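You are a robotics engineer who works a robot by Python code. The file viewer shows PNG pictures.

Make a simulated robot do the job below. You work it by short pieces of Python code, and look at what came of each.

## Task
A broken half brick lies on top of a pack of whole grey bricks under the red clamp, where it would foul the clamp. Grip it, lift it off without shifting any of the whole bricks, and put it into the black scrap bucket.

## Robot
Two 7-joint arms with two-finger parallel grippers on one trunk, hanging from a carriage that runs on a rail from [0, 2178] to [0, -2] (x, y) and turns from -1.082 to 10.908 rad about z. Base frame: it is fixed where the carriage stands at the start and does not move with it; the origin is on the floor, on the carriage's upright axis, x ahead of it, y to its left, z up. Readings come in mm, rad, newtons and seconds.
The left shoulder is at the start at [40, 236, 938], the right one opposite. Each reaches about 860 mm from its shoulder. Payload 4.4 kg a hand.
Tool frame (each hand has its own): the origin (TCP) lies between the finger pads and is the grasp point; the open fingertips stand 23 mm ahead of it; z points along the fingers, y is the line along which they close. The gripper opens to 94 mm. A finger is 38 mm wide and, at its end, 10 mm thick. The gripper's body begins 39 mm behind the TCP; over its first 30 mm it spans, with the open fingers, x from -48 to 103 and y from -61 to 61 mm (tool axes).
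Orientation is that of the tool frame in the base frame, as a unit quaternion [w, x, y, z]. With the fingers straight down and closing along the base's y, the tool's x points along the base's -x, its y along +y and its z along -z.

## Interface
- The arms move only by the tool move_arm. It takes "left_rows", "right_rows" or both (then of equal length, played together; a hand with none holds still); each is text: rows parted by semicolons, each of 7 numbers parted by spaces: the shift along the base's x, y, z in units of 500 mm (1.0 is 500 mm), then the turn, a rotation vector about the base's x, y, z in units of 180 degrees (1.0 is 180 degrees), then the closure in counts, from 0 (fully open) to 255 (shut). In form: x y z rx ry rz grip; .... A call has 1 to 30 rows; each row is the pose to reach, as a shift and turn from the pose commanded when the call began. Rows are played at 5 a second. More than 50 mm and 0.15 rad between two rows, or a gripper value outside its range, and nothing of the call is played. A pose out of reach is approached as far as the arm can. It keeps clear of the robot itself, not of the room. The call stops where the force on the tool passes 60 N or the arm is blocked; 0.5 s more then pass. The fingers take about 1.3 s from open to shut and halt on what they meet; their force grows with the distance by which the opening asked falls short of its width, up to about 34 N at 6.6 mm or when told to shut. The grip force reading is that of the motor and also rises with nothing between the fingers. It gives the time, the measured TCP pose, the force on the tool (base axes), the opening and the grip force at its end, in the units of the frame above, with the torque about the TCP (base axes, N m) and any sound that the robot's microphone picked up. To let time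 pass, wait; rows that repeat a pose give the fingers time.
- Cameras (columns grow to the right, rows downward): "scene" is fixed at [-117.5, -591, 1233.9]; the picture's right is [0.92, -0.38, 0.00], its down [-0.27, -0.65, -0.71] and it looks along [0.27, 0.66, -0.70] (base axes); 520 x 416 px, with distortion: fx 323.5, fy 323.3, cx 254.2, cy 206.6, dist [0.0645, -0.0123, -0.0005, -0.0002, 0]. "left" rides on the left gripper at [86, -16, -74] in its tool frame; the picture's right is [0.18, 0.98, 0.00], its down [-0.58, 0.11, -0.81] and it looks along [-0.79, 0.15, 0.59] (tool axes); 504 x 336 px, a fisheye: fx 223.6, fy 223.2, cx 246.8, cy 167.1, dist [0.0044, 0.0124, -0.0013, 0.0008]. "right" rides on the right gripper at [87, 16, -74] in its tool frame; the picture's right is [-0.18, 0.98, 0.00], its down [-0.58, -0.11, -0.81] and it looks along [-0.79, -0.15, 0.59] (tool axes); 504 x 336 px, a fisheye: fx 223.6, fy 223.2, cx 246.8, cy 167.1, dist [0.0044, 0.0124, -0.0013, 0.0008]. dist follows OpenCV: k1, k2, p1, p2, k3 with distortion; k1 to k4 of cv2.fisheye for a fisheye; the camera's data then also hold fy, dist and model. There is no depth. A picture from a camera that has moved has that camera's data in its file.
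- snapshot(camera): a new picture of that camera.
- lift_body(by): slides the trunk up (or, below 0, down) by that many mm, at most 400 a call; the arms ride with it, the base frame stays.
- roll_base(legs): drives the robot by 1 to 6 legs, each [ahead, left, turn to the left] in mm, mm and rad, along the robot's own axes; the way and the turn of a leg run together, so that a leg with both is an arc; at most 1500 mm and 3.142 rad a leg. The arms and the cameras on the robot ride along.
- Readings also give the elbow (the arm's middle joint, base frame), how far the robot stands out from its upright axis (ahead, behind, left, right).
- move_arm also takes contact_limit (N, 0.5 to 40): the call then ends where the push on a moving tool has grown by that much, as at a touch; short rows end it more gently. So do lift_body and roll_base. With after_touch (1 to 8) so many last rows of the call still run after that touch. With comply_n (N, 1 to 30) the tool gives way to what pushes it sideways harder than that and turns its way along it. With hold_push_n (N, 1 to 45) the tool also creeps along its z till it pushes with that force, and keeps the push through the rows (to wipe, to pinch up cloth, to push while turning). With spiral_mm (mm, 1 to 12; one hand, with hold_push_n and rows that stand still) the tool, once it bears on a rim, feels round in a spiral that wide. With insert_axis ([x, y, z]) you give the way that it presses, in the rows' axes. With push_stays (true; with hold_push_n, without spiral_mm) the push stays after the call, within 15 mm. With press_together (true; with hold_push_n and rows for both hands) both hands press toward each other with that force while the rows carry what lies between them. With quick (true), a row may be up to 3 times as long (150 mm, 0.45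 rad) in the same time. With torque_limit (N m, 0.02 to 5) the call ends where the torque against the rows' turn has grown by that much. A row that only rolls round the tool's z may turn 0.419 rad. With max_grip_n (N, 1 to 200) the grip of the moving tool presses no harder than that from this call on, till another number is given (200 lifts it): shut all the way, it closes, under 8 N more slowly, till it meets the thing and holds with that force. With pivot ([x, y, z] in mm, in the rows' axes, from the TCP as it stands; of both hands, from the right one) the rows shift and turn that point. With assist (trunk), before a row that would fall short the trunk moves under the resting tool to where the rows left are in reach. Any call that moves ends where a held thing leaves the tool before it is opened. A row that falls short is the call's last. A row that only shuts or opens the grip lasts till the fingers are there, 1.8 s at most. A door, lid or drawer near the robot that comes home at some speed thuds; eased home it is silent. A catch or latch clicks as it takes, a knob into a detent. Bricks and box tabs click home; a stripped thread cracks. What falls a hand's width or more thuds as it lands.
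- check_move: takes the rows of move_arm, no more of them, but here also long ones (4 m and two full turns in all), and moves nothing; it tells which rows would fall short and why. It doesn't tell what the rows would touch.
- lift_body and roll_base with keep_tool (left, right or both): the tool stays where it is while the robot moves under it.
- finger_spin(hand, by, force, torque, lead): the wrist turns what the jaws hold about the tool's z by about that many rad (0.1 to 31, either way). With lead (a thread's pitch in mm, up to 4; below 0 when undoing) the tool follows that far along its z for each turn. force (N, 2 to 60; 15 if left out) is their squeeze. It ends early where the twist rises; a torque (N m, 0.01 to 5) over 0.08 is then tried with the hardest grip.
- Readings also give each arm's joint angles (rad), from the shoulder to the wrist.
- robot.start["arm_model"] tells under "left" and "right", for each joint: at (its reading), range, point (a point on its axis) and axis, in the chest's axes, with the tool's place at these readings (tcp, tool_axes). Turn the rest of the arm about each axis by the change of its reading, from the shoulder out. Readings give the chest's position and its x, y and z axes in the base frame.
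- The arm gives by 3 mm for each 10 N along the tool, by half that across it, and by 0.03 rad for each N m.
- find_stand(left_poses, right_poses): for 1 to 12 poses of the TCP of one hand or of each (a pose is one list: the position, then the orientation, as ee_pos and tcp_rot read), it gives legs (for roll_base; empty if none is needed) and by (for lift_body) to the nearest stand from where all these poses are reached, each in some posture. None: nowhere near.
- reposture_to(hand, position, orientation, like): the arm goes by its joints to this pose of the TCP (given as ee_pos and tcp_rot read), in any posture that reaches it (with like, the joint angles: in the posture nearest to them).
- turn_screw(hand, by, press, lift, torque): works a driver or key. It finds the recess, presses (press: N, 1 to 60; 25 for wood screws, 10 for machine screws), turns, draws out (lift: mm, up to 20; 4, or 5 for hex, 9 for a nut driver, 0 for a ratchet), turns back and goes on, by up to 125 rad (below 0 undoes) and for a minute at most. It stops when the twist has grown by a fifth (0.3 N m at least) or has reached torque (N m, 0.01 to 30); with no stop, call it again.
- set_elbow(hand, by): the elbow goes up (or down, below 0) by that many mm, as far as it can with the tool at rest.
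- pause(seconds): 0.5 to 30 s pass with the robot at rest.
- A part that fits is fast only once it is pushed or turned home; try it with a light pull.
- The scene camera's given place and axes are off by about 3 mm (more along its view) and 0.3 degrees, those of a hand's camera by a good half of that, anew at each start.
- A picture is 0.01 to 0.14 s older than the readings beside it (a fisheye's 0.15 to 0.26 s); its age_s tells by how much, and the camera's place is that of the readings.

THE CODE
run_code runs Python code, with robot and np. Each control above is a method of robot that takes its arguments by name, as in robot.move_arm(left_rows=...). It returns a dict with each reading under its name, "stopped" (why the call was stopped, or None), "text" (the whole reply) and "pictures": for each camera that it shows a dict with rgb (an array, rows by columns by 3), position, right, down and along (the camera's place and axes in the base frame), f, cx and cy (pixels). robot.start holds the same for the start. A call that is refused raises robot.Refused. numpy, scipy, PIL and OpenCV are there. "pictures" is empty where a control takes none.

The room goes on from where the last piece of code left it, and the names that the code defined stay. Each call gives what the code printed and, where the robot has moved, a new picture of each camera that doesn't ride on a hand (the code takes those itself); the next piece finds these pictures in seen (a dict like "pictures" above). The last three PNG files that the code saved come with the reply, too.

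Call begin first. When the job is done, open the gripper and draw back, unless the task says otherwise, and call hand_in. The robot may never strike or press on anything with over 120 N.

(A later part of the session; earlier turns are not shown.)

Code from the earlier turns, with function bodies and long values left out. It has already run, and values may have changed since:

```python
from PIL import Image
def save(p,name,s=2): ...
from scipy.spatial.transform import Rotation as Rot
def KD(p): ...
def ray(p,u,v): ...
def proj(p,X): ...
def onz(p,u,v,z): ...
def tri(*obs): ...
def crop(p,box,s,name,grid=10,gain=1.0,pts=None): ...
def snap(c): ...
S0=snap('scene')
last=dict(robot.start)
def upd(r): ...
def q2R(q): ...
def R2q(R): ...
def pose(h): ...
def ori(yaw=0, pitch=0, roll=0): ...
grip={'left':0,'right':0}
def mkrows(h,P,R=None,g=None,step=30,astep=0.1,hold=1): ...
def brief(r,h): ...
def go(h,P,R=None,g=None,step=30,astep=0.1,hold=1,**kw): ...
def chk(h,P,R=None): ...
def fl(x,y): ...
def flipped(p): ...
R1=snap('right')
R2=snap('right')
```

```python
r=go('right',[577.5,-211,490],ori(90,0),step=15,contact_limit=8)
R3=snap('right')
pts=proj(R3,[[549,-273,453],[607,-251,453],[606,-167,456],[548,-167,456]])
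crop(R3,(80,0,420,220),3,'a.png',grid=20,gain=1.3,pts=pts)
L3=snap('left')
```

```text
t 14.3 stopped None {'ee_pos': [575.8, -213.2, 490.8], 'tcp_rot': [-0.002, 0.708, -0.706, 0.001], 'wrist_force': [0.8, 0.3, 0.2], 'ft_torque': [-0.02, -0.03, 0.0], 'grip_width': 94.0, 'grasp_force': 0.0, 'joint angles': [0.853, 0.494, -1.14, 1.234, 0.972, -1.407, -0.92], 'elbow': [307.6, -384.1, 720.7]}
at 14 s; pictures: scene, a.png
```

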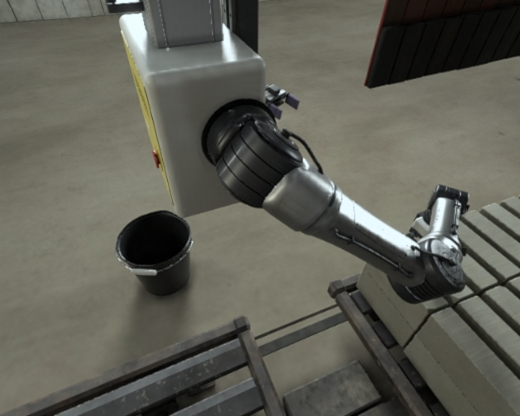

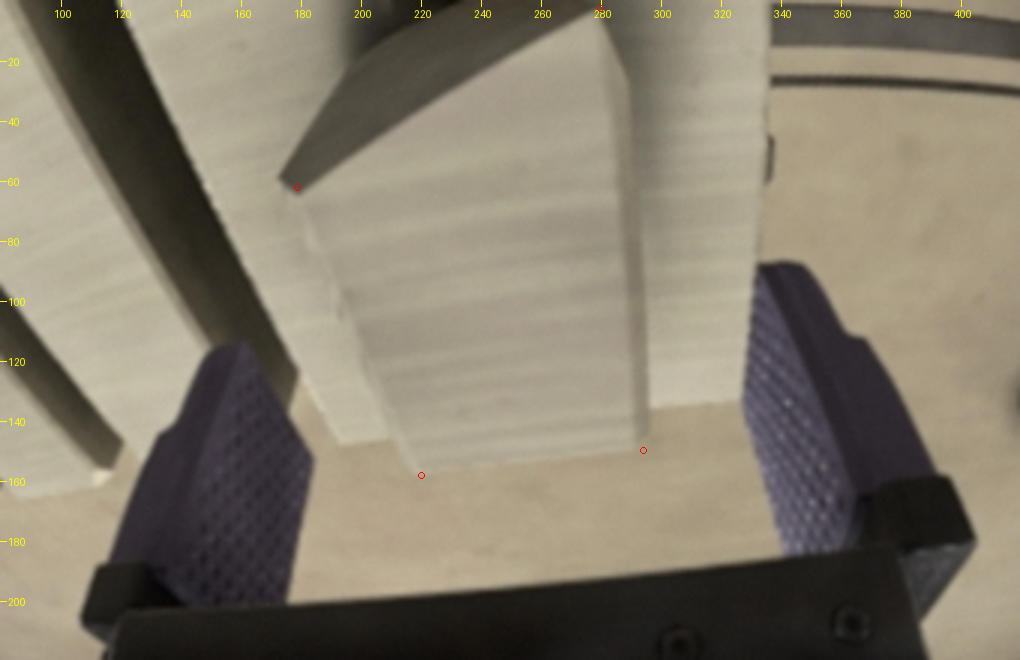

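```python
r=go('right',[578.5,-211,428],ori(90,0),step=12,contact_limit=6,hold=2)
R4=snap('right'); save(R4,'a.png')
```

```text
t 17.5 stopped None {'ee_pos': [580.2, -209.7, 427.1], 'tcp_rot': [-0.002, 0.708, -0.706, 0.001], 'wrist_force': [0.2, 0.0, 0.4], 'mean force': [-0.12, -0.02, 0.26], 'ft_torque': [-0.01, 0.0, -0.01], 'grip_width': 94.0, 'grasp_force': 0.1, 'joint angles': [0.813, 0.398, -1.154, 1.014, 0.939, -1.271, -1.009], 'elbow': [305.6, -353.1, 702.6]}
at 18 s; pictures: scene, a.png
```

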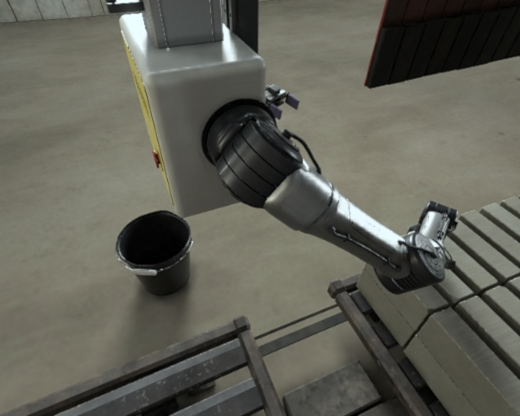

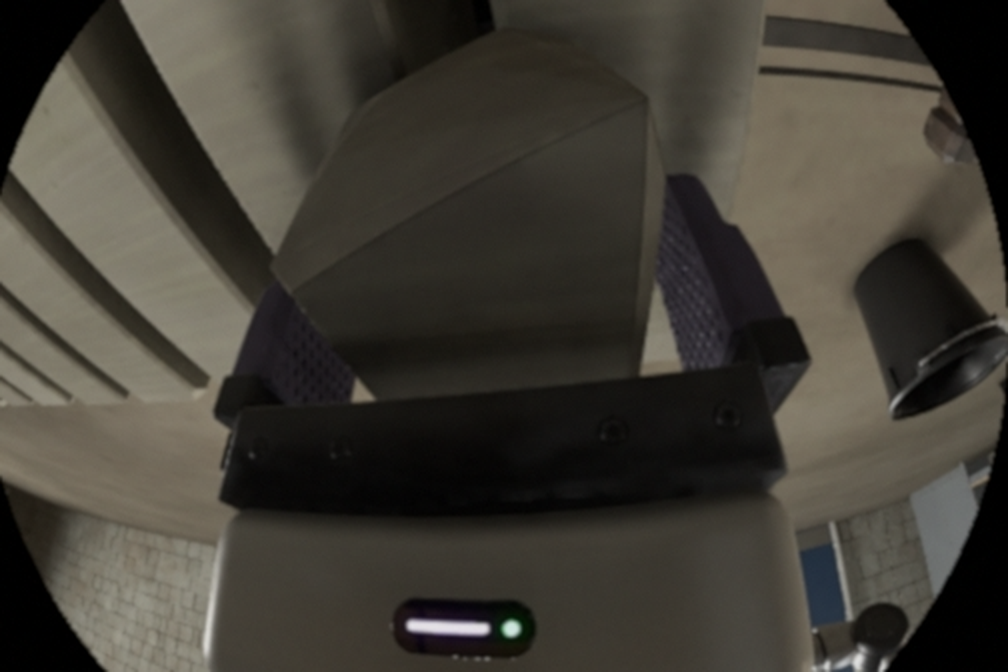

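```python
rows='; '.join('-0.004 0 0 0 0 0 %d'%g for g in [0,0,25,45,60,70,78,86,94,105,130,255,255,255])
r=upd(robot.move_arm(right_rows=rows)); grip['right']=255; brief(r,'right'); print(r['text'])
R5=snap('right'); save(R5,'a.png')
```

```text
t 21.1 stopped None {'ee_pos': [578.7, -209.4, 428.7], 'tcp_rot': [-0.001, 0.708, -0.706, 0.0], 'wrist_force': [3.1, -0.9, 1.0], 'mean force': [1.15, -0.32, -0.25], 'ft_torque': [0.15, 0.06, -0.03], 'grip_width': 65.9, 'grasp_force': 33.7, 'joint angles': [0.826, 0.408, -1.189, 1.026, 0.963, -1.26, -0.991], 'elbow': [308.1, -354.9, 706.0]}
t: 21.1
left_ee_pos: [431.7, 423.3, 639.9]
left_tcp_rot: [0.541, 0.412, 0.646, -0.347]
left_wrist_force: [0.5, -0.1, 0.2]
left_mean force: [0.12, 0.01, -0.08]
left_ft_torque: [0.0, 0.01, 0.01]
left_grip_width: 94.0
left_grasp_force: 0.1
left_joint angles: [-0.068, 0.67, 0.304, 1.587, 2.033, -1.393, -1.4]
left_elbow: [48.4, 474.3, 648.7]
right_ee_pos: [578.7, -209.4, 428.7]
right_tcp_rot: [-0.001, 0.708, -0.706, 0.0]
right_wrist_force: [3.1, -0.9, 1.0]
right_mean force: [1.15, -0.32, -0.25]
right_ft_torque: [0.15, 0.06, -0.03]
right_grip_width: 65.9
right_grasp_force: 33.7
right_joint angles: [0.826, 0.408, -1.189, 1.026, 0.963, -1.26, -0.991]
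right_elbow: [308.1, -354.9, 706.0]
right joints allow a turn about the tool's z of: [4.712, -2.094]
trunk travel left (down, up): [-75.0, 695.0]
robot x, y, heading: [-4.4, -0.4, -0.0]
stands out: [632.0, 94.0, 625.0, 438.0]
chest position: [0.7, 0.6, 937.9]
chest axes: [[1.0, 0.0, 0.0003], [0.0, 1.0, -0.0001], [-0.0003, 0.0001, 1.0]]
at 21 s; pictures: scene, a.png
```

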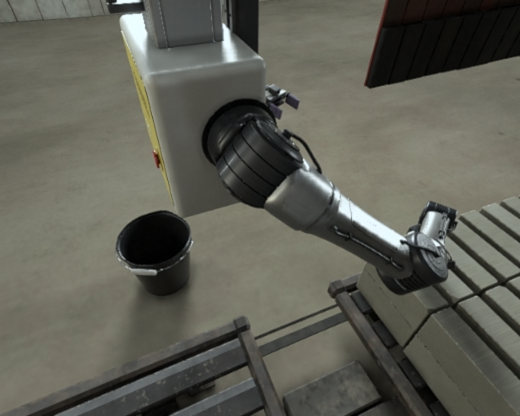

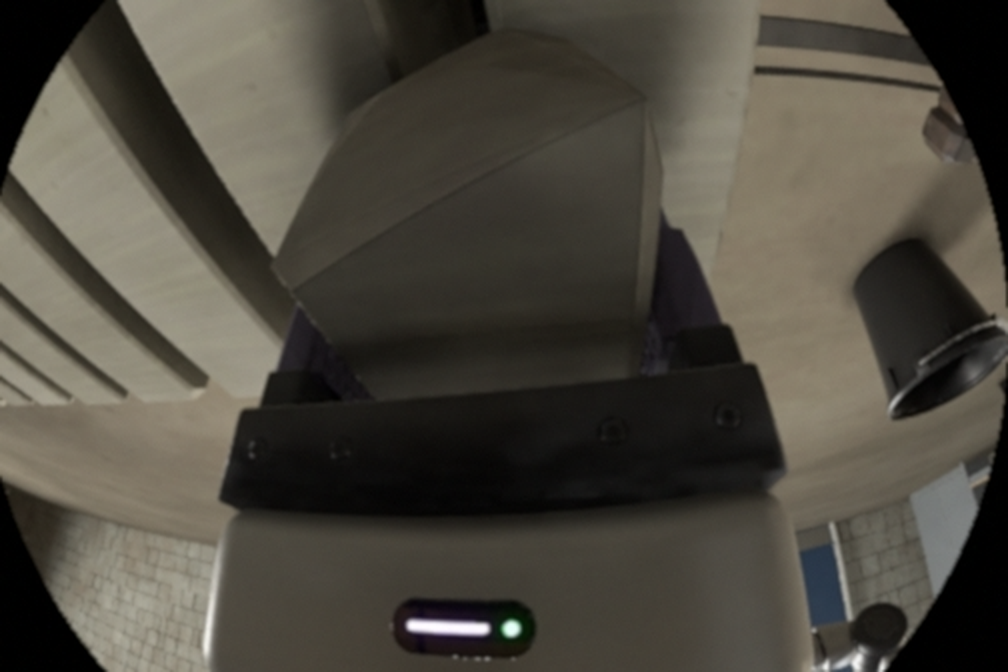

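```python
p,_=pose('right')
r=go('right',p+[0,0,25],None,step=3,hold=4)
R6=snap('right'); save(R6,'a.png')
```

```text
t 24.6 stopped None {'ee_pos': [578.0, -208.4, 454.9], 'tcp_rot': [-0.002, 0.708, -0.706, -0.001], 'wrist_force': [0.4, -0.6, -7.3], 'mean force': [-0.08, 0.12, -7.01], 'ft_torque': [0.03, -0.01, 0.04], 'grip_width': 65.9, 'grasp_force': 33.1, 'joint angles': [0.841, 0.445, -1.178, 1.117, 0.969, -1.319, -0.955], 'elbow': [307.0, -368.9, 715.1]}
at 25 s; pictures: scene, a.png
```

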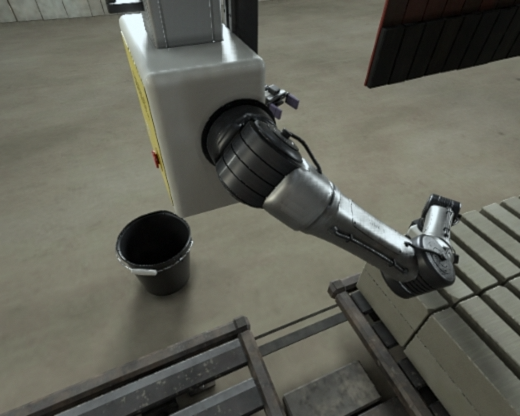

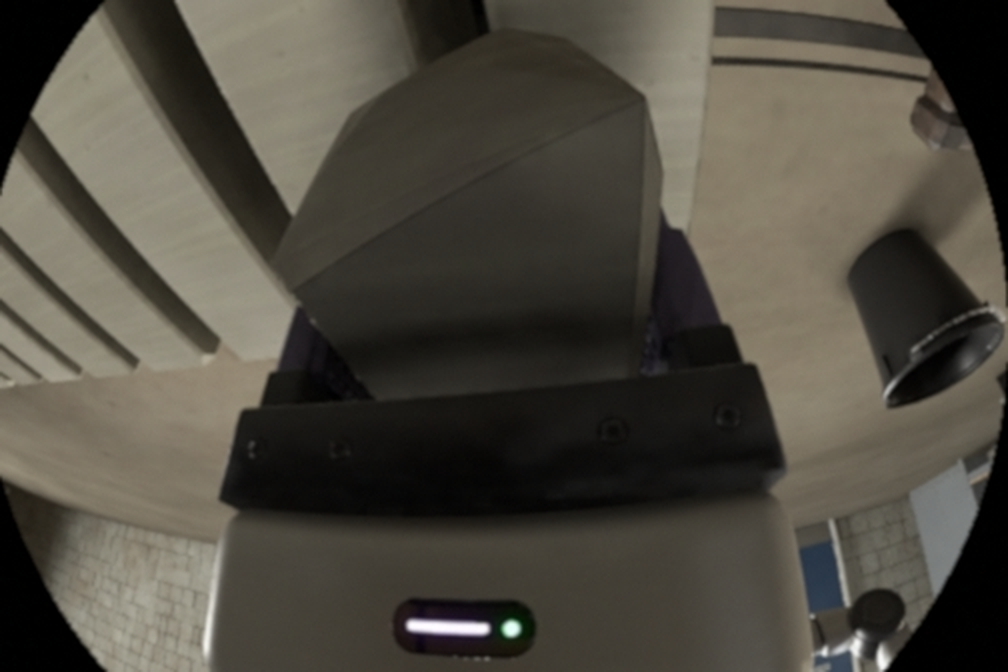

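```python
r=go('right',[578,-209,520],None,step=10)
chk('right',[380,-160,520],ori(90,0))
r=go('right',[380,-160,520],ori(90,0),step=15,hold=3)
R7=snap('right'); save(R7,'a.png')
```

```text
t 26.4 stopped None {'ee_pos': [577.5, -209.5, 519.5], 'tcp_rot': [-0.001, 0.708, -0.706, 0.0], 'wrist_force': [-0.1, 0.4, -7.4], 'ft_torque': [0.03, 0.0, 0.0], 'grip_width': 65.9, 'grasp_force': 34.2, 'joint angles': [0.89, 0.517, -1.145, 1.297, 1.0, -1.456, -0.888], 'elbow': [314.3, -392.1, 734.9]}
every row is in reach
t 30.0 stopped None {'ee_pos': [379.5, -160.4, 521.0], 'tcp_rot': [-0.002, 0.708, -0.706, -0.001], 'wrist_force': [-0.8, -0.2, -6.8], 'mean force': [-0.14, 0.31, -6.96], 'ft_torque': [0.01, -0.03, 0.0], 'grip_width': 65.9, 'grasp_force': 33.3, 'joint angles': [0.649, 0.702, -1.22, 2.004, 0.838, -1.573, -0.398], 'elbow': [232.6, -452.6, 701.4]}
at 30 s; pictures: scene, a.png
```

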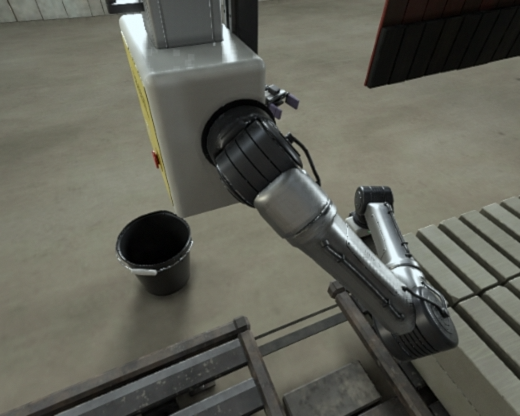

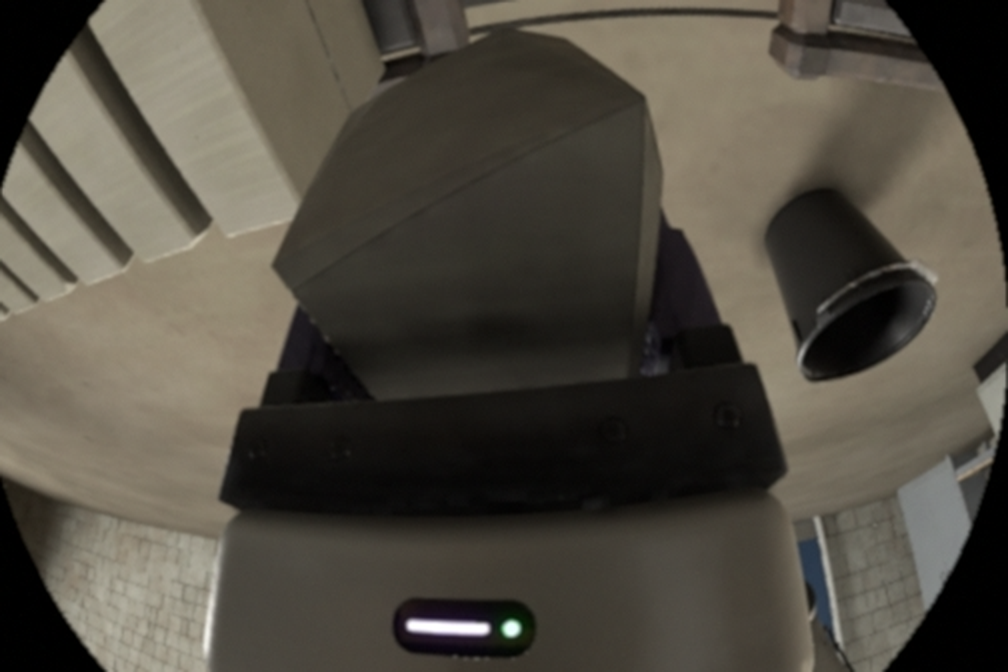

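```python
chk('left',[380,400,640],ori(0,0))
r=go('left',[380,400,640],ori(0,0))
chk('left',[330,400,640],ori(140,0))
chk('left',[330,400,640],ori(100,20))
```

```text
every row is in reach
t 33.9 stopped None {'ee_pos': [380.4, 399.1, 641.5], 'tcp_rot': [0.004, -0.001, 1.0, 0.004], 'wrist_force': [-0.2, -0.9, 0.4], 'ft_torque': [0.0, -0.02, -0.01], 'grip_width': 94.0, 'grasp_force': 0.0, 'joint angles': [0.155, 1.063, -0.258, 2.119, 1.087, -1.759, 0.609], 'elbow': [101.2, 559.6, 756.0]}
every row is in reach
every row is in reach
at 34 s; pictures: scene
```

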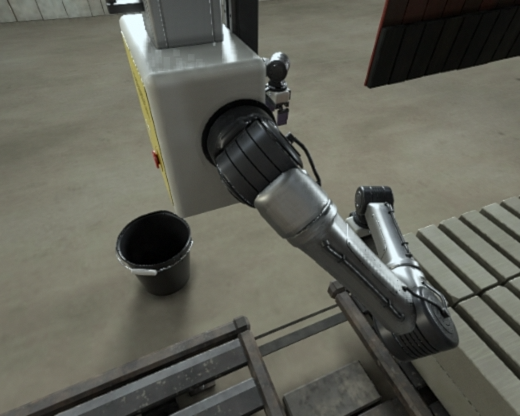

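```python
r=go('left',[370,400,640],ori(115,10))
L4=snap('left')
Image.fromarray(L4['rgb'][::-1,::-1]).resize((1008,672),Image.LANCZOS).save('a.png')
print({k:v for k,v in L4.items() if k!='rgb'})
```

```text
t 38.6 stopped None {'ee_pos': [370.4, 400.7, 639.8], 'tcp_rot': [-0.049, 0.839, -0.537, -0.071], 'wrist_force': [1.3, 0.1, 1.0], 'ft_torque': [-0.04, 0.02, 0.0], 'grip_width': 94.0, 'grasp_force': 0.2, 'joint angles': [0.25, 1.082, -0.41, 2.14, 1.023, -1.873, 2.681], 'elbow': [115.1, 560.6, 764.4]}
{'position': array([425.6, 317.6, 696.7]), 'right': array([-0.817, -0.576, -0.036]), 'down': array([-0.284,  0.348,  0.893]), 'along': array([-0.502,  0.74 , -0.448]), 'f': 223.6, 'cx': 246.8, 'cy': 167.1, 'fy': 223.2, 'dist': array([ 0.004,  0.012, -0.001,  0.001]), 'model': 'fisheye', 'age_s': 0.221}
at 39 s; pictures: scene, a.png
```

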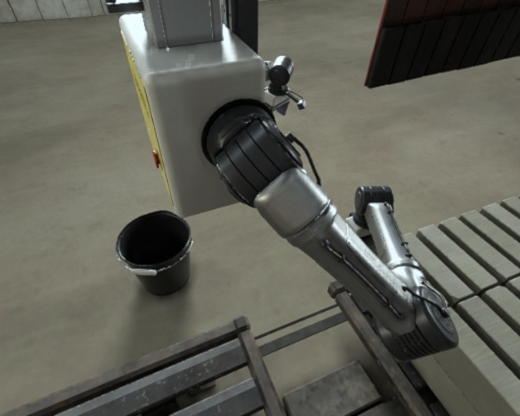

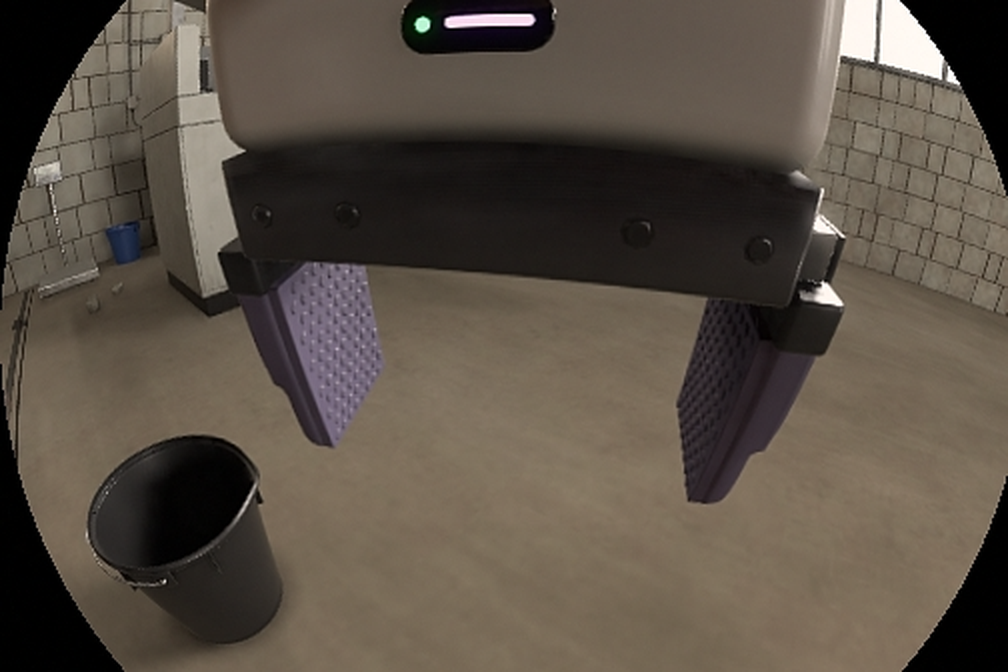

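```python
from scipy.optimize import least_squares
crop(L4,(350,5,470,125),8,'a.png',gain=2)
crop(R7,(370,85,480,200),8,'b.png',gain=2)
Srim=[(115.5,246),(119,233),(128,222),(142,214),(162,210),(176,214.5),(187,223),(190,233),(186,246),(176,257),(160,264),(143,266),(128,262.5),(119,256)]
Lrim=[fl(*xy) for xy in [(88,525),(100,487),(135,453),(190,435),(232,443),(257,470),(252,500),(225,535),(180,562),(135,571),(100,556)]]
Rrim=[(399,180),(404,168),(415,155),(433,142),(452,137),(466,142),(467,152),(458,166),(440,180),(420,188),(405,190)]
def res(x):
    out=[]
    for p,pts in ((S0,Srim),(L4,Lrim),(R7,Rrim)):
        for uv in pts:
            P=onz(p,*uv,x[2]); out.append(np.hypot(P[0]-x[0],P[1]-x[1])-x[3])
    return out
s=least_squares(res,[-168,290,270,135],loss='soft_l1',f_scale=3); print(s.x,np.round(s.fun))
Sb=[(146,288),(153,293.5),(162,295),(175,292),(186,284)]
Lb=[fl(*xy) for xy in [(195,633),(225,641),(255,634),(275,617),(283,595)]]
def res2(x):
    return [np.hypot(*(onz(p,*uv,0)[:2]-x[:2]))-x[2] for p,pts in ((S0,Sb),(L4,Lb)) for uv in pts]
s2=least_squares(res2,[-168,290,100]); print(s2.x,np.round(s2.fun))
```

```text
[-163.634  318.72   256.967  141.828] [-0. -0.  3.  3.  5. -6. -5. -4. -3. -0. -3. -4. -3. -0.  3.  2.  1. -6. -8.  2.  2. -0. -1.  3.  4. -6. -4.  6. 14.  7. -0. -1. -1.  0.  1.  8.]
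[-159.494  317.921  105.357] [-0.  1. -0. -1. -1.  2. -2.  1.  2. -1.]
at 39 s; pictures: a.png, b.png
```

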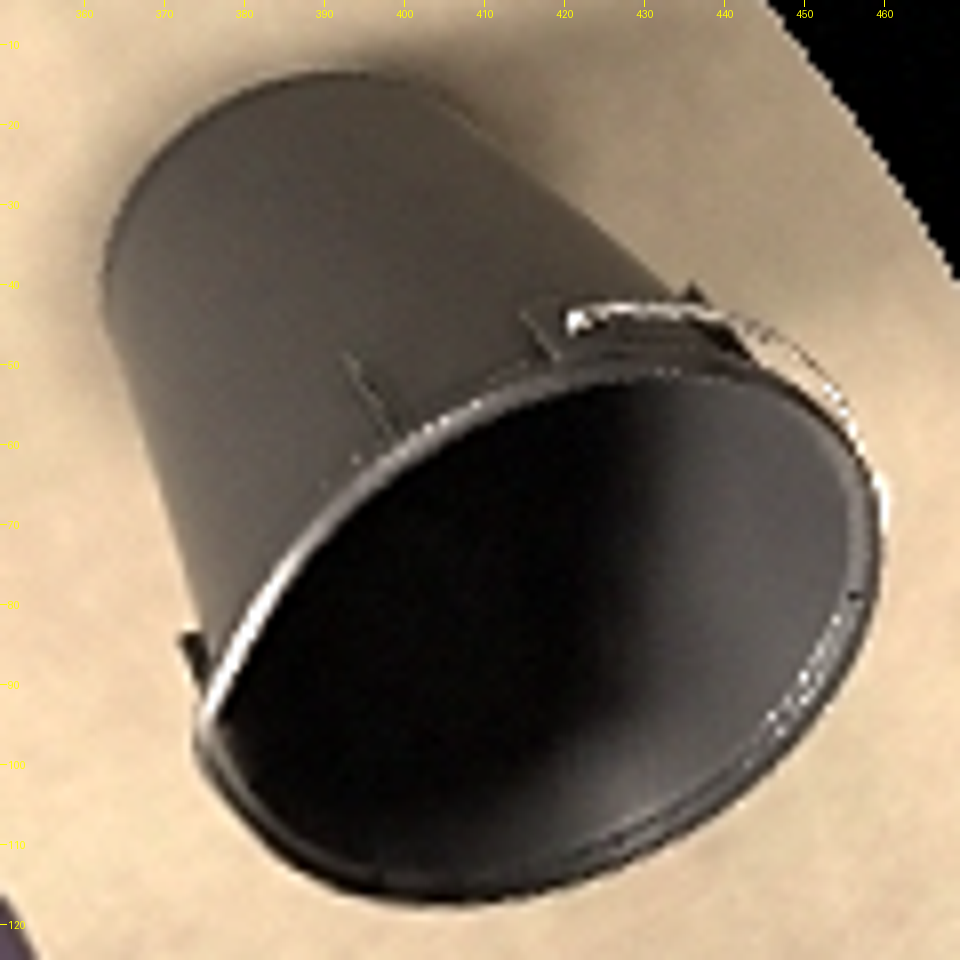

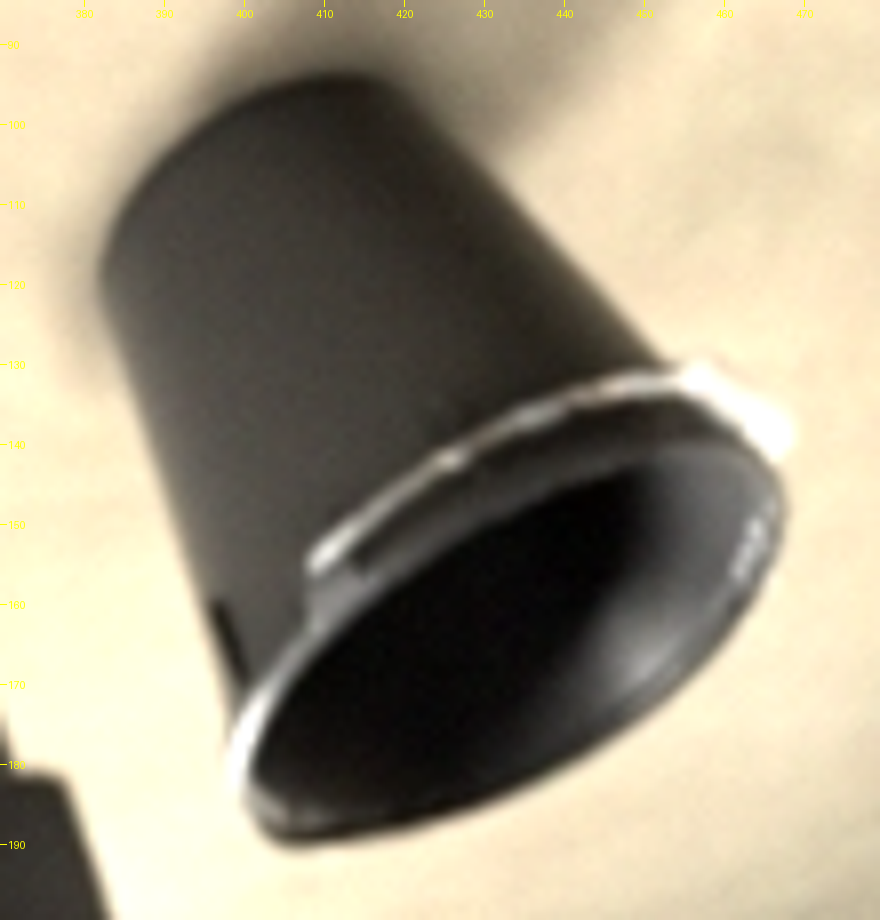

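```python
r=go('left',[370,380,640],ori(0,0))
B=np.array([-161,318.])
for yaw in (-60,0,30,90):
    R=ori(yaw,0); tx=R.apply([1,0,0])[:2]
    c=B-25*tx
    try:
        o=robot.find_stand(right_poses=[[float(c[0]),float(c[1]),z]+R2q(R) for z in (380,250,140,42)])
        print(yaw,o['text'])
    except robot.Refused as e: print(yaw,e)
```

```text
t 43.3 stopped None {'ee_pos': [368.1, 380.3, 638.2], 'tcp_rot': [0.001, 0.002, 1.0, 0.001], 'wrist_force': [-0.5, -0.1, 0.4], 'ft_torque': [0.03, 0.01, 0.04], 'grip_width': 94.0, 'grasp_force': 0.1, 'joint angles': [0.353, 1.229, -0.606, 2.169, 1.175, -1.567, 0.756], 'elbow': [114.0, 583.9, 815.0]}
-60 legs: None
by: None
0 legs: None
by: None
30 legs: None
by: None
90 legs: None
by: None
at 43 s; pictures: scene
```

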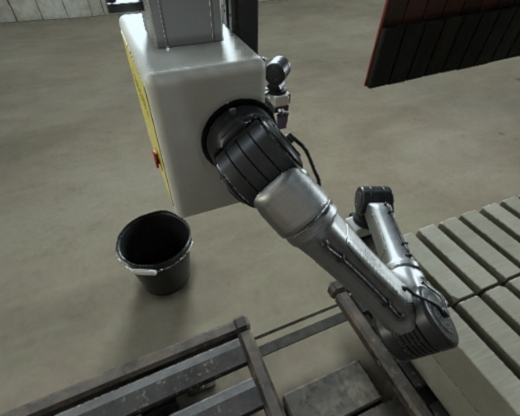

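```python
M=robot.start['arm_model']['right']
def fk(q,M=M):
    pts=[np.array(p) for p in M['point']]+[np.array(M['tcp'])]
    Rt=Rot.identity(); t=np.zeros(3); out=[]
    for i in range(7):
        out.append(Rt.apply(pts[i])+t)
        a=np.array(M['axis'][i]); a/=np.linalg.norm(a)
        Ri=Rot.from_rotvec(a*(q[i]-M['at'][i])); ti=pts[i]-Ri.apply(pts[i])
        t=Rt.apply(ti)+t; Rt=Rt*Ri
    out.append(Rt.apply(pts[7])+t)
    return np.array(out), Rt*Rot.from_matrix(np.array(M['tool_axes']).T)
o,Rr=fk(last['right_joint angles']); print(o+[0,0,938],R2q(Rr))
for e in (0.035,0.1,0.2,0.3,0.5):
    o,_=fk([0,0,0,e,0,0,0]); print(e,np.linalg.norm(o[5]-o[1]),o[[1,3,5,7]].round().tolist())
def chk1(h,P,R):
    p0,R0_=pose(h); rv=(R*R0_.inv()).as_rotvec()/np.pi
    rows='; '.join(' '.join('%.4f'%x for x in list((np.array(Pi)-p0)/500)+list(rv))+' 255' for Pi in P)
    print(robot.check_move(**{h+'_rows':rows})['text'])
for xy in [(170,-270),(120,-270),(220,-250)]:
    print(xy); chk1('right',[[*xy,z] for z in (450,350,250,200,160,130,115,100)],ori(90,0))
```

```text
[[  40.    -161.4    938.   ]
 [  40.    -234.3    938.   ]
 [  91.782 -306.919  869.685]
 [ 232.757 -453.703  701.591]
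 [ 294.636 -366.686  680.926]
 [ 380.453 -162.666  681.555]
 [ 380.517 -162.546  626.555]
 [ 380.659 -162.28   519.555]] [0.0012639901529654695, -0.7077644652043951, 0.7064473447393731, 0.00011503703405982585]
0.035 700.9118860316271 [[40.0, -234.0, 0.0], [71.0, -234.0, -374.0], [51.0, -234.0, -701.0], [57.0, -234.0, -863.0]]
0.1 702.1805294395709 [[40.0, -234.0, 0.0], [71.0, -234.0, -374.0], [73.0, -234.0, -701.0], [89.0, -234.0, -863.0]]
0.2 702.6909343893692 [[40.0, -234.0, 0.0], [71.0, -234.0, -374.0], [105.0, -234.0, -700.0], [138.0, -234.0, -858.0]]
0.3 701.4534427026659 [[40.0, -234.0, 0.0], [71.0, -234.0, -374.0], [138.0, -234.0, -695.0], [186.0, -234.0, -849.0]]
0.5 693.7517472593687 [[40.0, -234.0, 0.0], [71.0, -234.0, -374.0], [200.0, -234.0, -675.0], [278.0, -234.0, -817.0]]
(170, -270)
every row is in reach
(120, -270)
every row is in reach
(220, -250)
every row is in reach
at 43 s; pictures: scene
```

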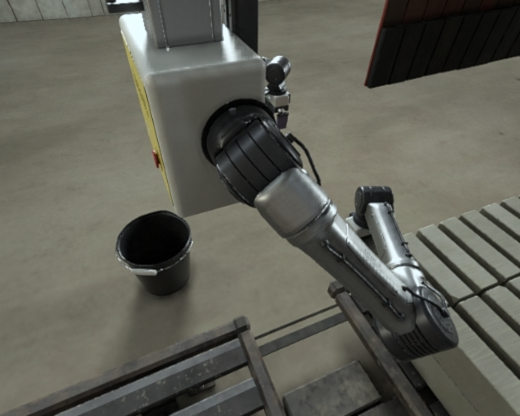

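```python
r=upd(robot.roll_base(legs=[[0,600,0]],contact_limit=15)); print(r['text'])
R8=snap('right'); save(R8,'a.png')
```

```text
t: 55.5
left_ee_pos: [372.9, 967.7, 638.4]
left_tcp_rot: [0.002, 0.005, 1.0, 0.001]
left_wrist_force: [-0.6, -1.3, -0.3]
left_ft_torque: [-0.05, 0.03, 0.0]
left_grip_width: 94.0
left_grasp_force: 0.1
left_joint angles: [0.353, 1.229, -0.604, 2.171, 1.173, -1.567, 0.761]
left_elbow: [119.4, 1174.1, 811.8]
right_ee_pos: [378.4, 429.9, 519.1]
right_tcp_rot: [0.002, -0.704, 0.71, 0.0]
right_wrist_force: [-0.5, 0.0, -7.4]
right_ft_torque: [0.02, 0.01, 0.0]
right_grip_width: 65.9
right_grasp_force: 33.4
right_joint angles: [0.649, 0.702, -1.222, 2.002, 0.838, -1.571, -0.4]
right_elbow: [227.5, 138.0, 700.7]
trunk travel left (down, up): [-75.0, 695.0]
robot x, y, heading: [0.7, 593.8, -0.012]
stands out: [431.0, 94.0, 662.0, 529.0]
chest position: [-0.5, 593.7, 937.5]
chest axes: [[1.0, -0.0095, -0.0003], [0.0095, 1.0, 0.0003], [0.0003, -0.0003, 1.0]]
at 56 s; pictures: scene, a.png
```

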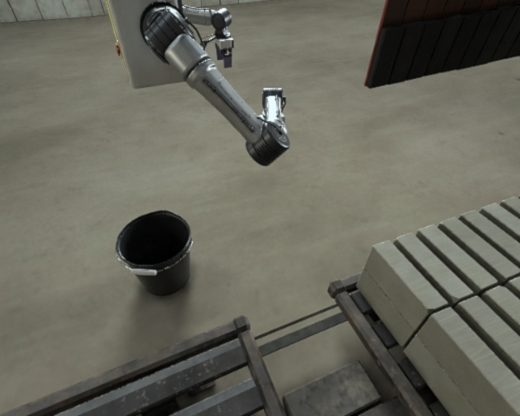

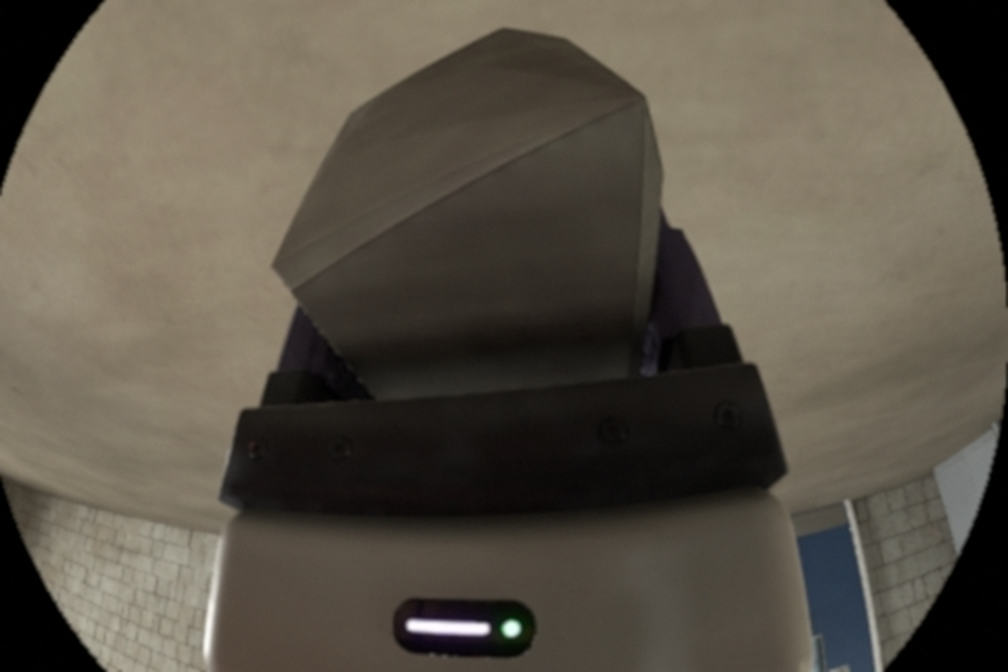

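```python
r=upd(robot.roll_base(legs=[[0,0,-1.03]],contact_limit=15)); print(r['text'])
S1=snap('scene')
crop(S1,(360,190,520,350),6,'a.png')
```

```text
t: 64.1
left_ee_pos: [511.2, 462.1, 638.4]
left_tcp_rot: [0.002, 0.501, 0.865, 0.0]
left_wrist_force: [0.1, 0.0, 0.0]
left_ft_torque: [-0.02, -0.01, -0.02]
left_grip_width: 94.0
left_grasp_force: 0.0
left_joint angles: [0.353, 1.229, -0.604, 2.171, 1.173, -1.567, 0.761]
left_elbow: [560.7, 785.8, 813.3]
right_ee_pos: [48.9, 183.8, 520.0]
right_tcp_rot: [0.002, -0.258, 0.966, 0.0]
right_wrist_force: [-0.9, 0.4, -6.4]
right_ft_torque: [0.03, -0.01, -0.01]
right_grip_width: 65.9
right_grasp_force: 33.8
right_joint angles: [0.649, 0.702, -1.222, 2.002, 0.838, -1.571, -0.4]
right_elbow: [-279.3, 167.8, 704.2]
trunk travel left (down, up): [-75.0, 695.0]
robot x, y, heading: [1.1, 595.5, -1.05]
stands out: [431.0, 94.0, 662.0, 529.0]
chest position: [-0.2, 593.6, 937.5]
chest axes: [[0.4978, -0.8673, -0.0003], [0.8673, 0.4978, 0.0001], [0.0001, -0.0003, 1.0]]
at 64 s; pictures: scene, a.png
```

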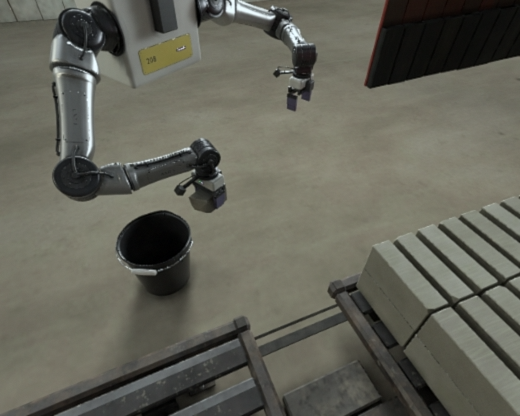

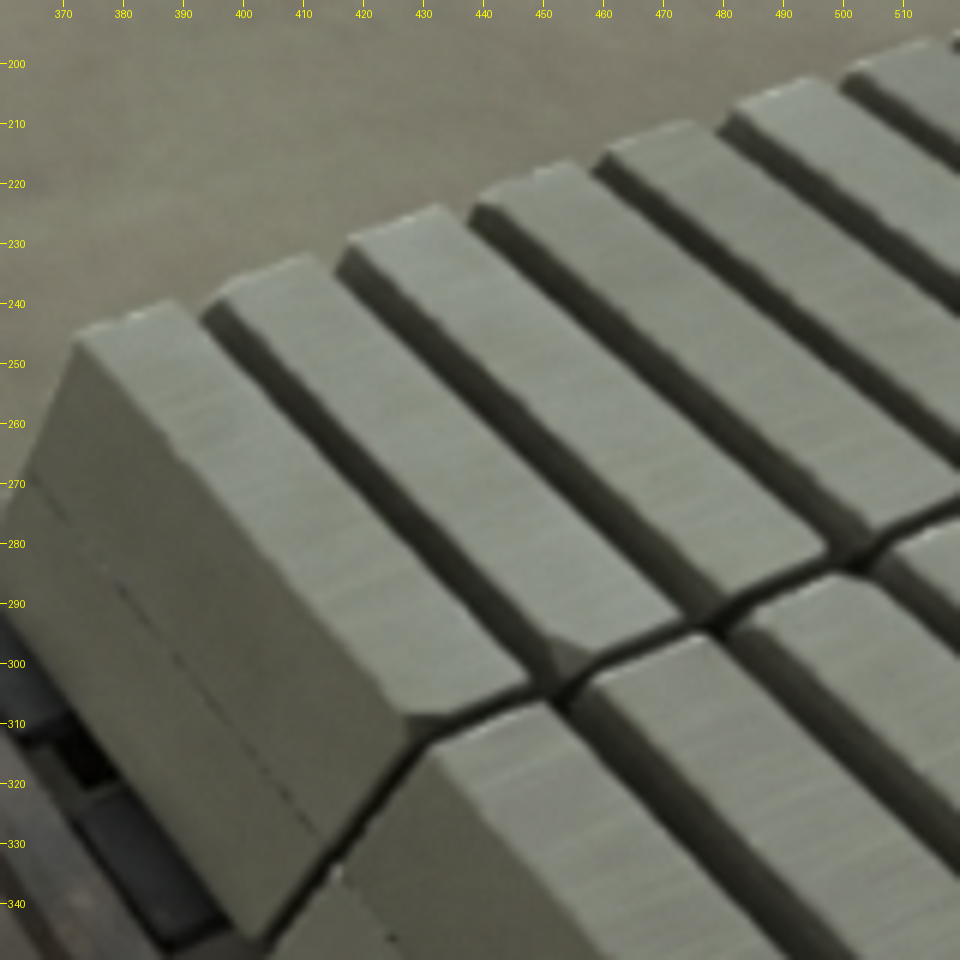

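```python
r=upd(robot.lift_body(by=-75,contact_limit=15)); brief(r,'right'); print(r['trunk travel left (down, up)'])
Rb=ori(30,0); T=B+25*np.array([np.cos(np.pi/6),np.sin(np.pi/6)]); print(T)
chk('right',[*T,380],Rb)
chk1('right',[[*T,z] for z in (380,300,200,120,70,45,30)],Rb)
```

```text
t 69.5 stopped None {'ee_pos': [48.6, 183.6, 445.9], 'tcp_rot': [0.002, -0.258, 0.966, 0.0], 'wrist_force': [0.0, 0.3, -8.1], 'ft_torque': [0.03, -0.05, 0.02], 'grip_width': 65.9, 'grasp_force': 33.9, 'joint angles': [0.648, 0.7, -1.218, 2.004, 0.836, -1.574, -0.4], 'elbow': [-278.0, 165.8, 628.1]}
[0.0, 770.0]
[-139.349  330.5  ]
every row is in reach
every row is in reach
at 70 s; pictures: scene
```

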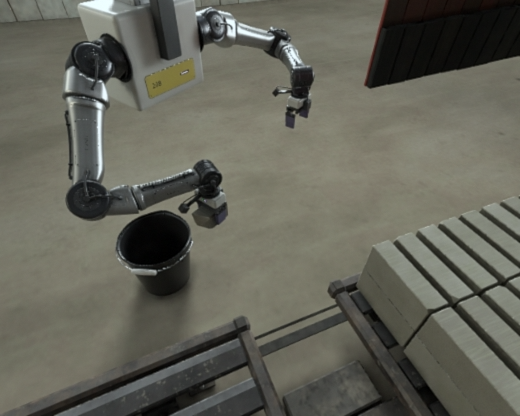

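```python
r=go('right',[*T,370],Rb,step=12,hold=2)
R9=snap('right'); S2=snap('scene')
th=np.linspace(0,2*np.pi,36,endpoint=False)
rim=np.stack([B[0]+138*np.cos(th),B[1]+138*np.sin(th),257+0*th],1)
crop(R9,(0,0,504,336),2,'a.png',grid=0,gain=1.6,pts=proj(R9,rim))
```

```text
t 75.1 stopped None {'ee_pos': [-137.5, 330.6, 369.1], 'tcp_rot': [0.001, -0.258, 0.966, -0.001], 'wrist_force': [-0.4, 0.4, -8.0], 'mean force': [0.08, 0.02, -6.91], 'ft_torque': [0.03, -0.02, 0.0], 'grip_width': 65.9, 'grasp_force': 34.1, 'joint angles': [0.19, 1.054, -1.389, 2.272, 0.363, -1.262, -0.209], 'elbow': [-431.6, 248.8, 656.0]}
at 75 s; pictures: scene, a.png
```

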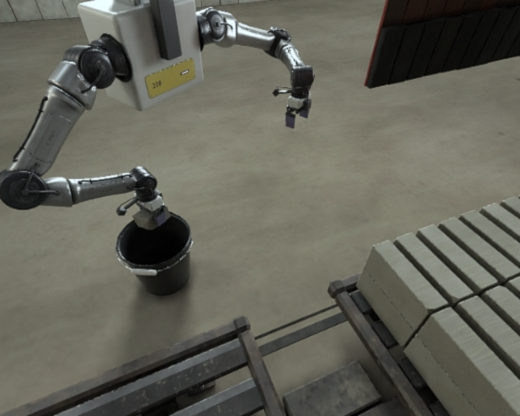

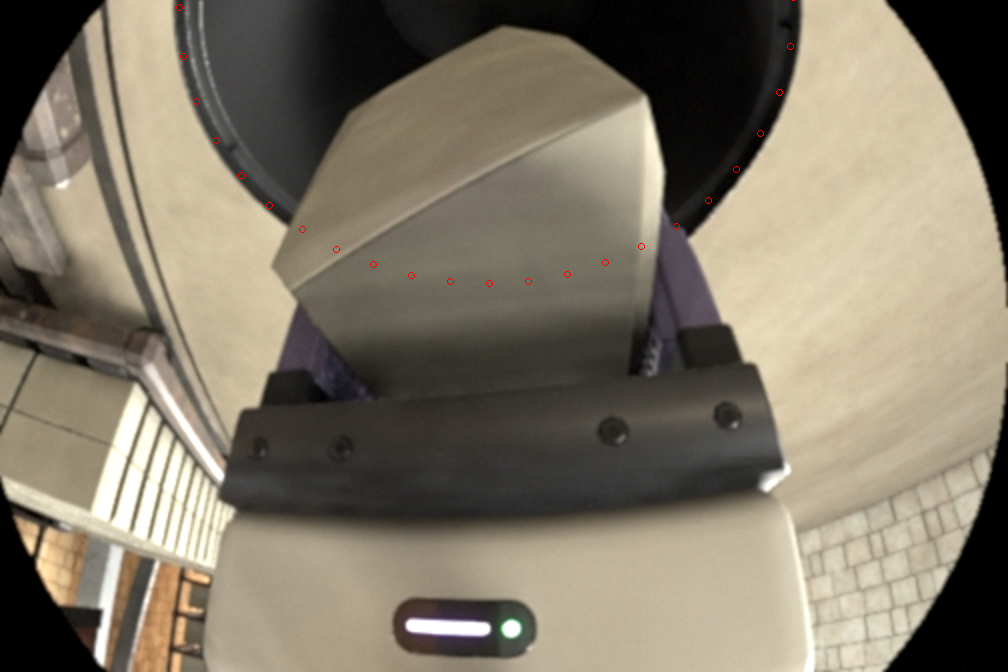

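```python
T=T+np.array([-1.5,2.5])
r=go('right',[*T,190],Rb,step=12,hold=2,contact_limit=5)
R10=snap('right'); S3=snap('scene')
crop(R10,(0,0,504,336),2,'a.png',grid=0,gain=1.6,pts=proj(R10,rim))
crop(S3,(70,150,230,310),6,'b.png',gain=1.6)
```

```text
t 82.8 stopped None {'ee_pos': [-143.4, 332.1, 190.9], 'tcp_rot': [0.0, -0.259, 0.966, 0.002], 'wrist_force': [-0.6, 0.6, -6.8], 'mean force': [-0.23, -0.18, -7.85], 'ft_torque': [-0.01, -0.05, 0.02], 'grip_width': 65.9, 'grasp_force': 33.8, 'joint angles': [0.138, 0.789, -1.445, 1.644, 0.295, -0.895, -0.281], 'elbow': [-372.9, 284.7, 577.9]}
at 83 s; pictures: scene, a.png, b.png
```

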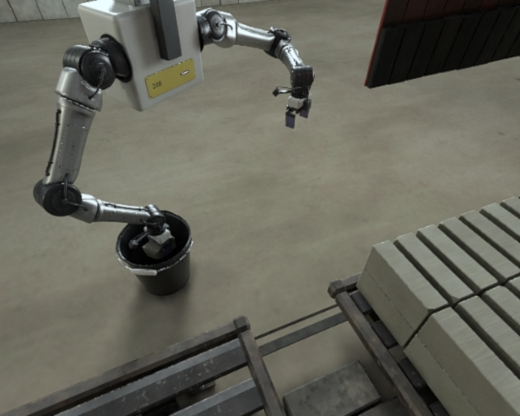

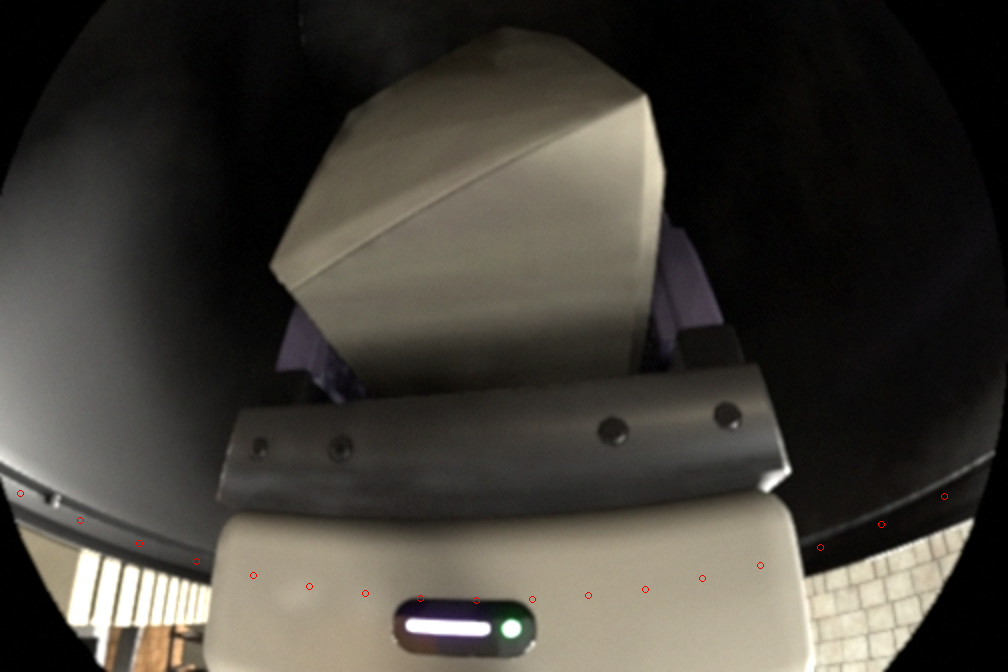

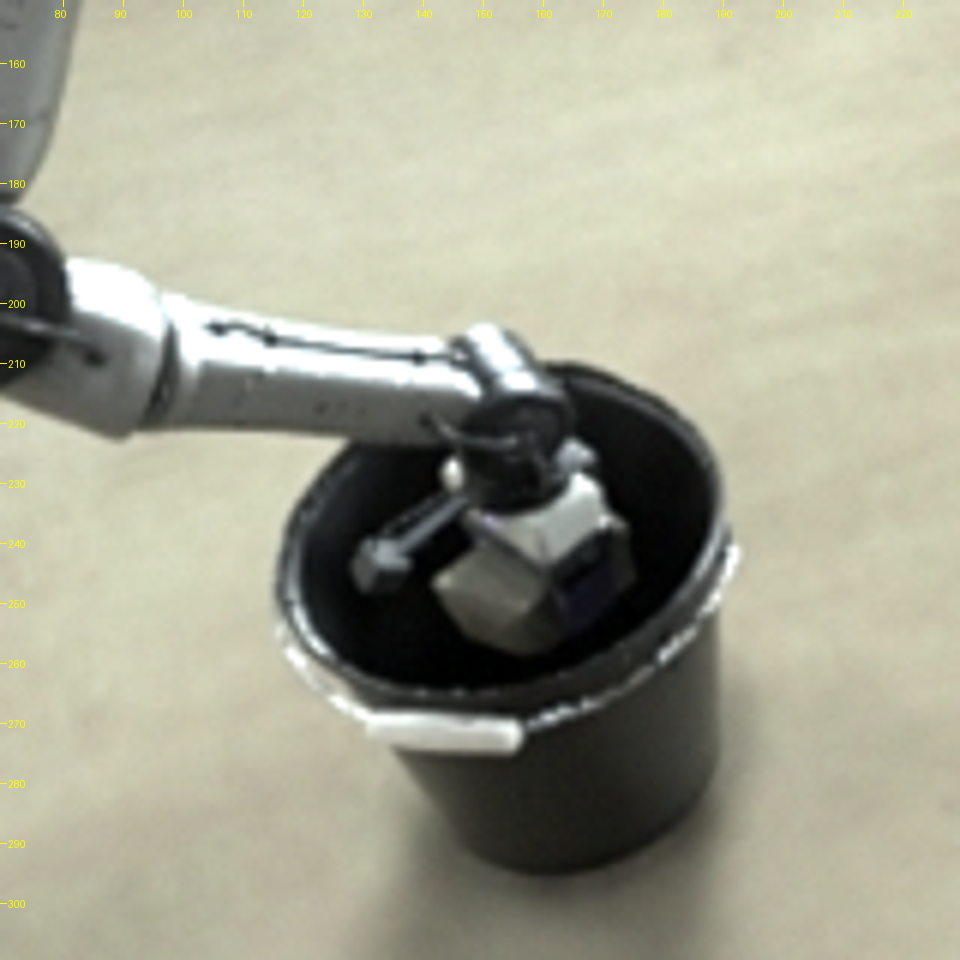

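```python
r=go('right',[*T,85],Rb,step=10,hold=2,contact_limit=5)
S4=snap('scene'); crop(S4,(70,150,230,310),6,'b.png',gain=1.6)
if r['stopped'] is None:
    r=go('right',[*T,30],Rb,step=2,hold=0,contact_limit=4); print(r['text'])
    r=upd(robot.pause(seconds=0.6)); brief(r,'right')
R11=snap('right'); crop(R11,(0,0,504,336),2,'a.png',grid=0,gain=1.6)
```

```text
t 87.9 stopped None {'ee_pos': [-140.0, 333.6, 85.2], 'tcp_rot': [-0.002, -0.259, 0.966, -0.001], 'wrist_force': [-0.1, -0.3, -6.4], 'mean force': [0.06, -0.18, -6.93], 'ft_torque': [0.06, -0.02, 0.07], 'grip_width': 65.9, 'grasp_force': 34.1, 'joint angles': [0.131, 0.543, -1.459, 1.122, 0.319, -0.625, -0.363], 'elbow': [-301.7, 319.1, 529.9]}
t 93.5 stopped stopped in row 25 (right hand): the force on the tool changed by as much as was asked; the commanded pose now lies on the row's line, as far along as the tool got {'ee_pos': [-141.5, 334.7, 39.6], 'tcp_rot': [-0.001, -0.258, 0.966, -0.001], 'wrist_force': [-0.2, 0.4, -7.1], 'ft_torque': [0.02, -0.04, 0.02], 'grip_width': 65.9, 'grasp_force': 33.7, 'joint angles': [0.141, 0.387, -1.487, 0.784, 0.41, -0.443, -0.456], 'elbow': [-254.7, 338.9, 506.2]}
t: 93.5
left_ee_pos: [511.9, 462.1, 562.0]
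left_tcp_rot: [0.002, 0.501, 0.865, 0.0]
left_wrist_force: [0.1, -0.3, 0.1]
left_ft_torque: [-0.01, -0.02, 0.0]
left_grip_width: 94.0
left_grasp_force: 0.0
left_joint angles: [0.351, 1.229, -0.602, 2.173, 1.176, -1.569, 0.761]
left_elbow: [560.4, 786.5, 738.0]
right_ee_pos: [-141.5, 334.7, 39.6]
right_tcp_rot: [-0.001, -0.258, 0.966, -0.001]
right_wrist_force: [-0.2, 0.4, -7.1]
right_ft_torque: [0.02, -0.04, 0.02]
right_grip_width: 65.9
right_grasp_force: 33.7
right_joint angles: [0.141, 0.387, -1.487, 0.784, 0.41, -0.443, -0.456]
right_elbow: [-254.7, 338.9, 506.2]
right joints allow a turn about the tool's z of: [5.061, -3.665]
trunk travel left (down, up): [1.0, 771.0]
robot x, y, heading: [1.1, 595.5, -1.05]
stands out: [423.0, 94.0, 663.0, 416.0]
chest position: [0.7, 594.8, 862.6]
chest axes: [[0.4981, -0.8671, -0.0001], [0.8671, 0.4981, 0.0003], [-0.0002, -0.0002, 1.0]]
stopped in row 25 (right hand): the force on the tool changed by as much as was asked; the commanded pose now lies on the row's line, as far along as the tool got
t 94.1 stopped None {'ee_pos': [-140.8, 334.1, 38.5], 'tcp_rot': [-0.001, -0.258, 0.966, 0.0], 'wrist_force': [-0.1, 0.4, -7.1], 'mean force': [-0.08, -0.15, -6.76], 'ft_torque': [-0.02, -0.01, -0.01], 'grip_width': 65.9, 'grasp_force': 33.5, 'joint angles': [0.143, 0.386, -1.489, 0.777, 0.415, -0.438, -0.459], 'elbow': [-255.0, 341.7, 510.9]}
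at 94 s; pictures: scene, b.png, a.png
```

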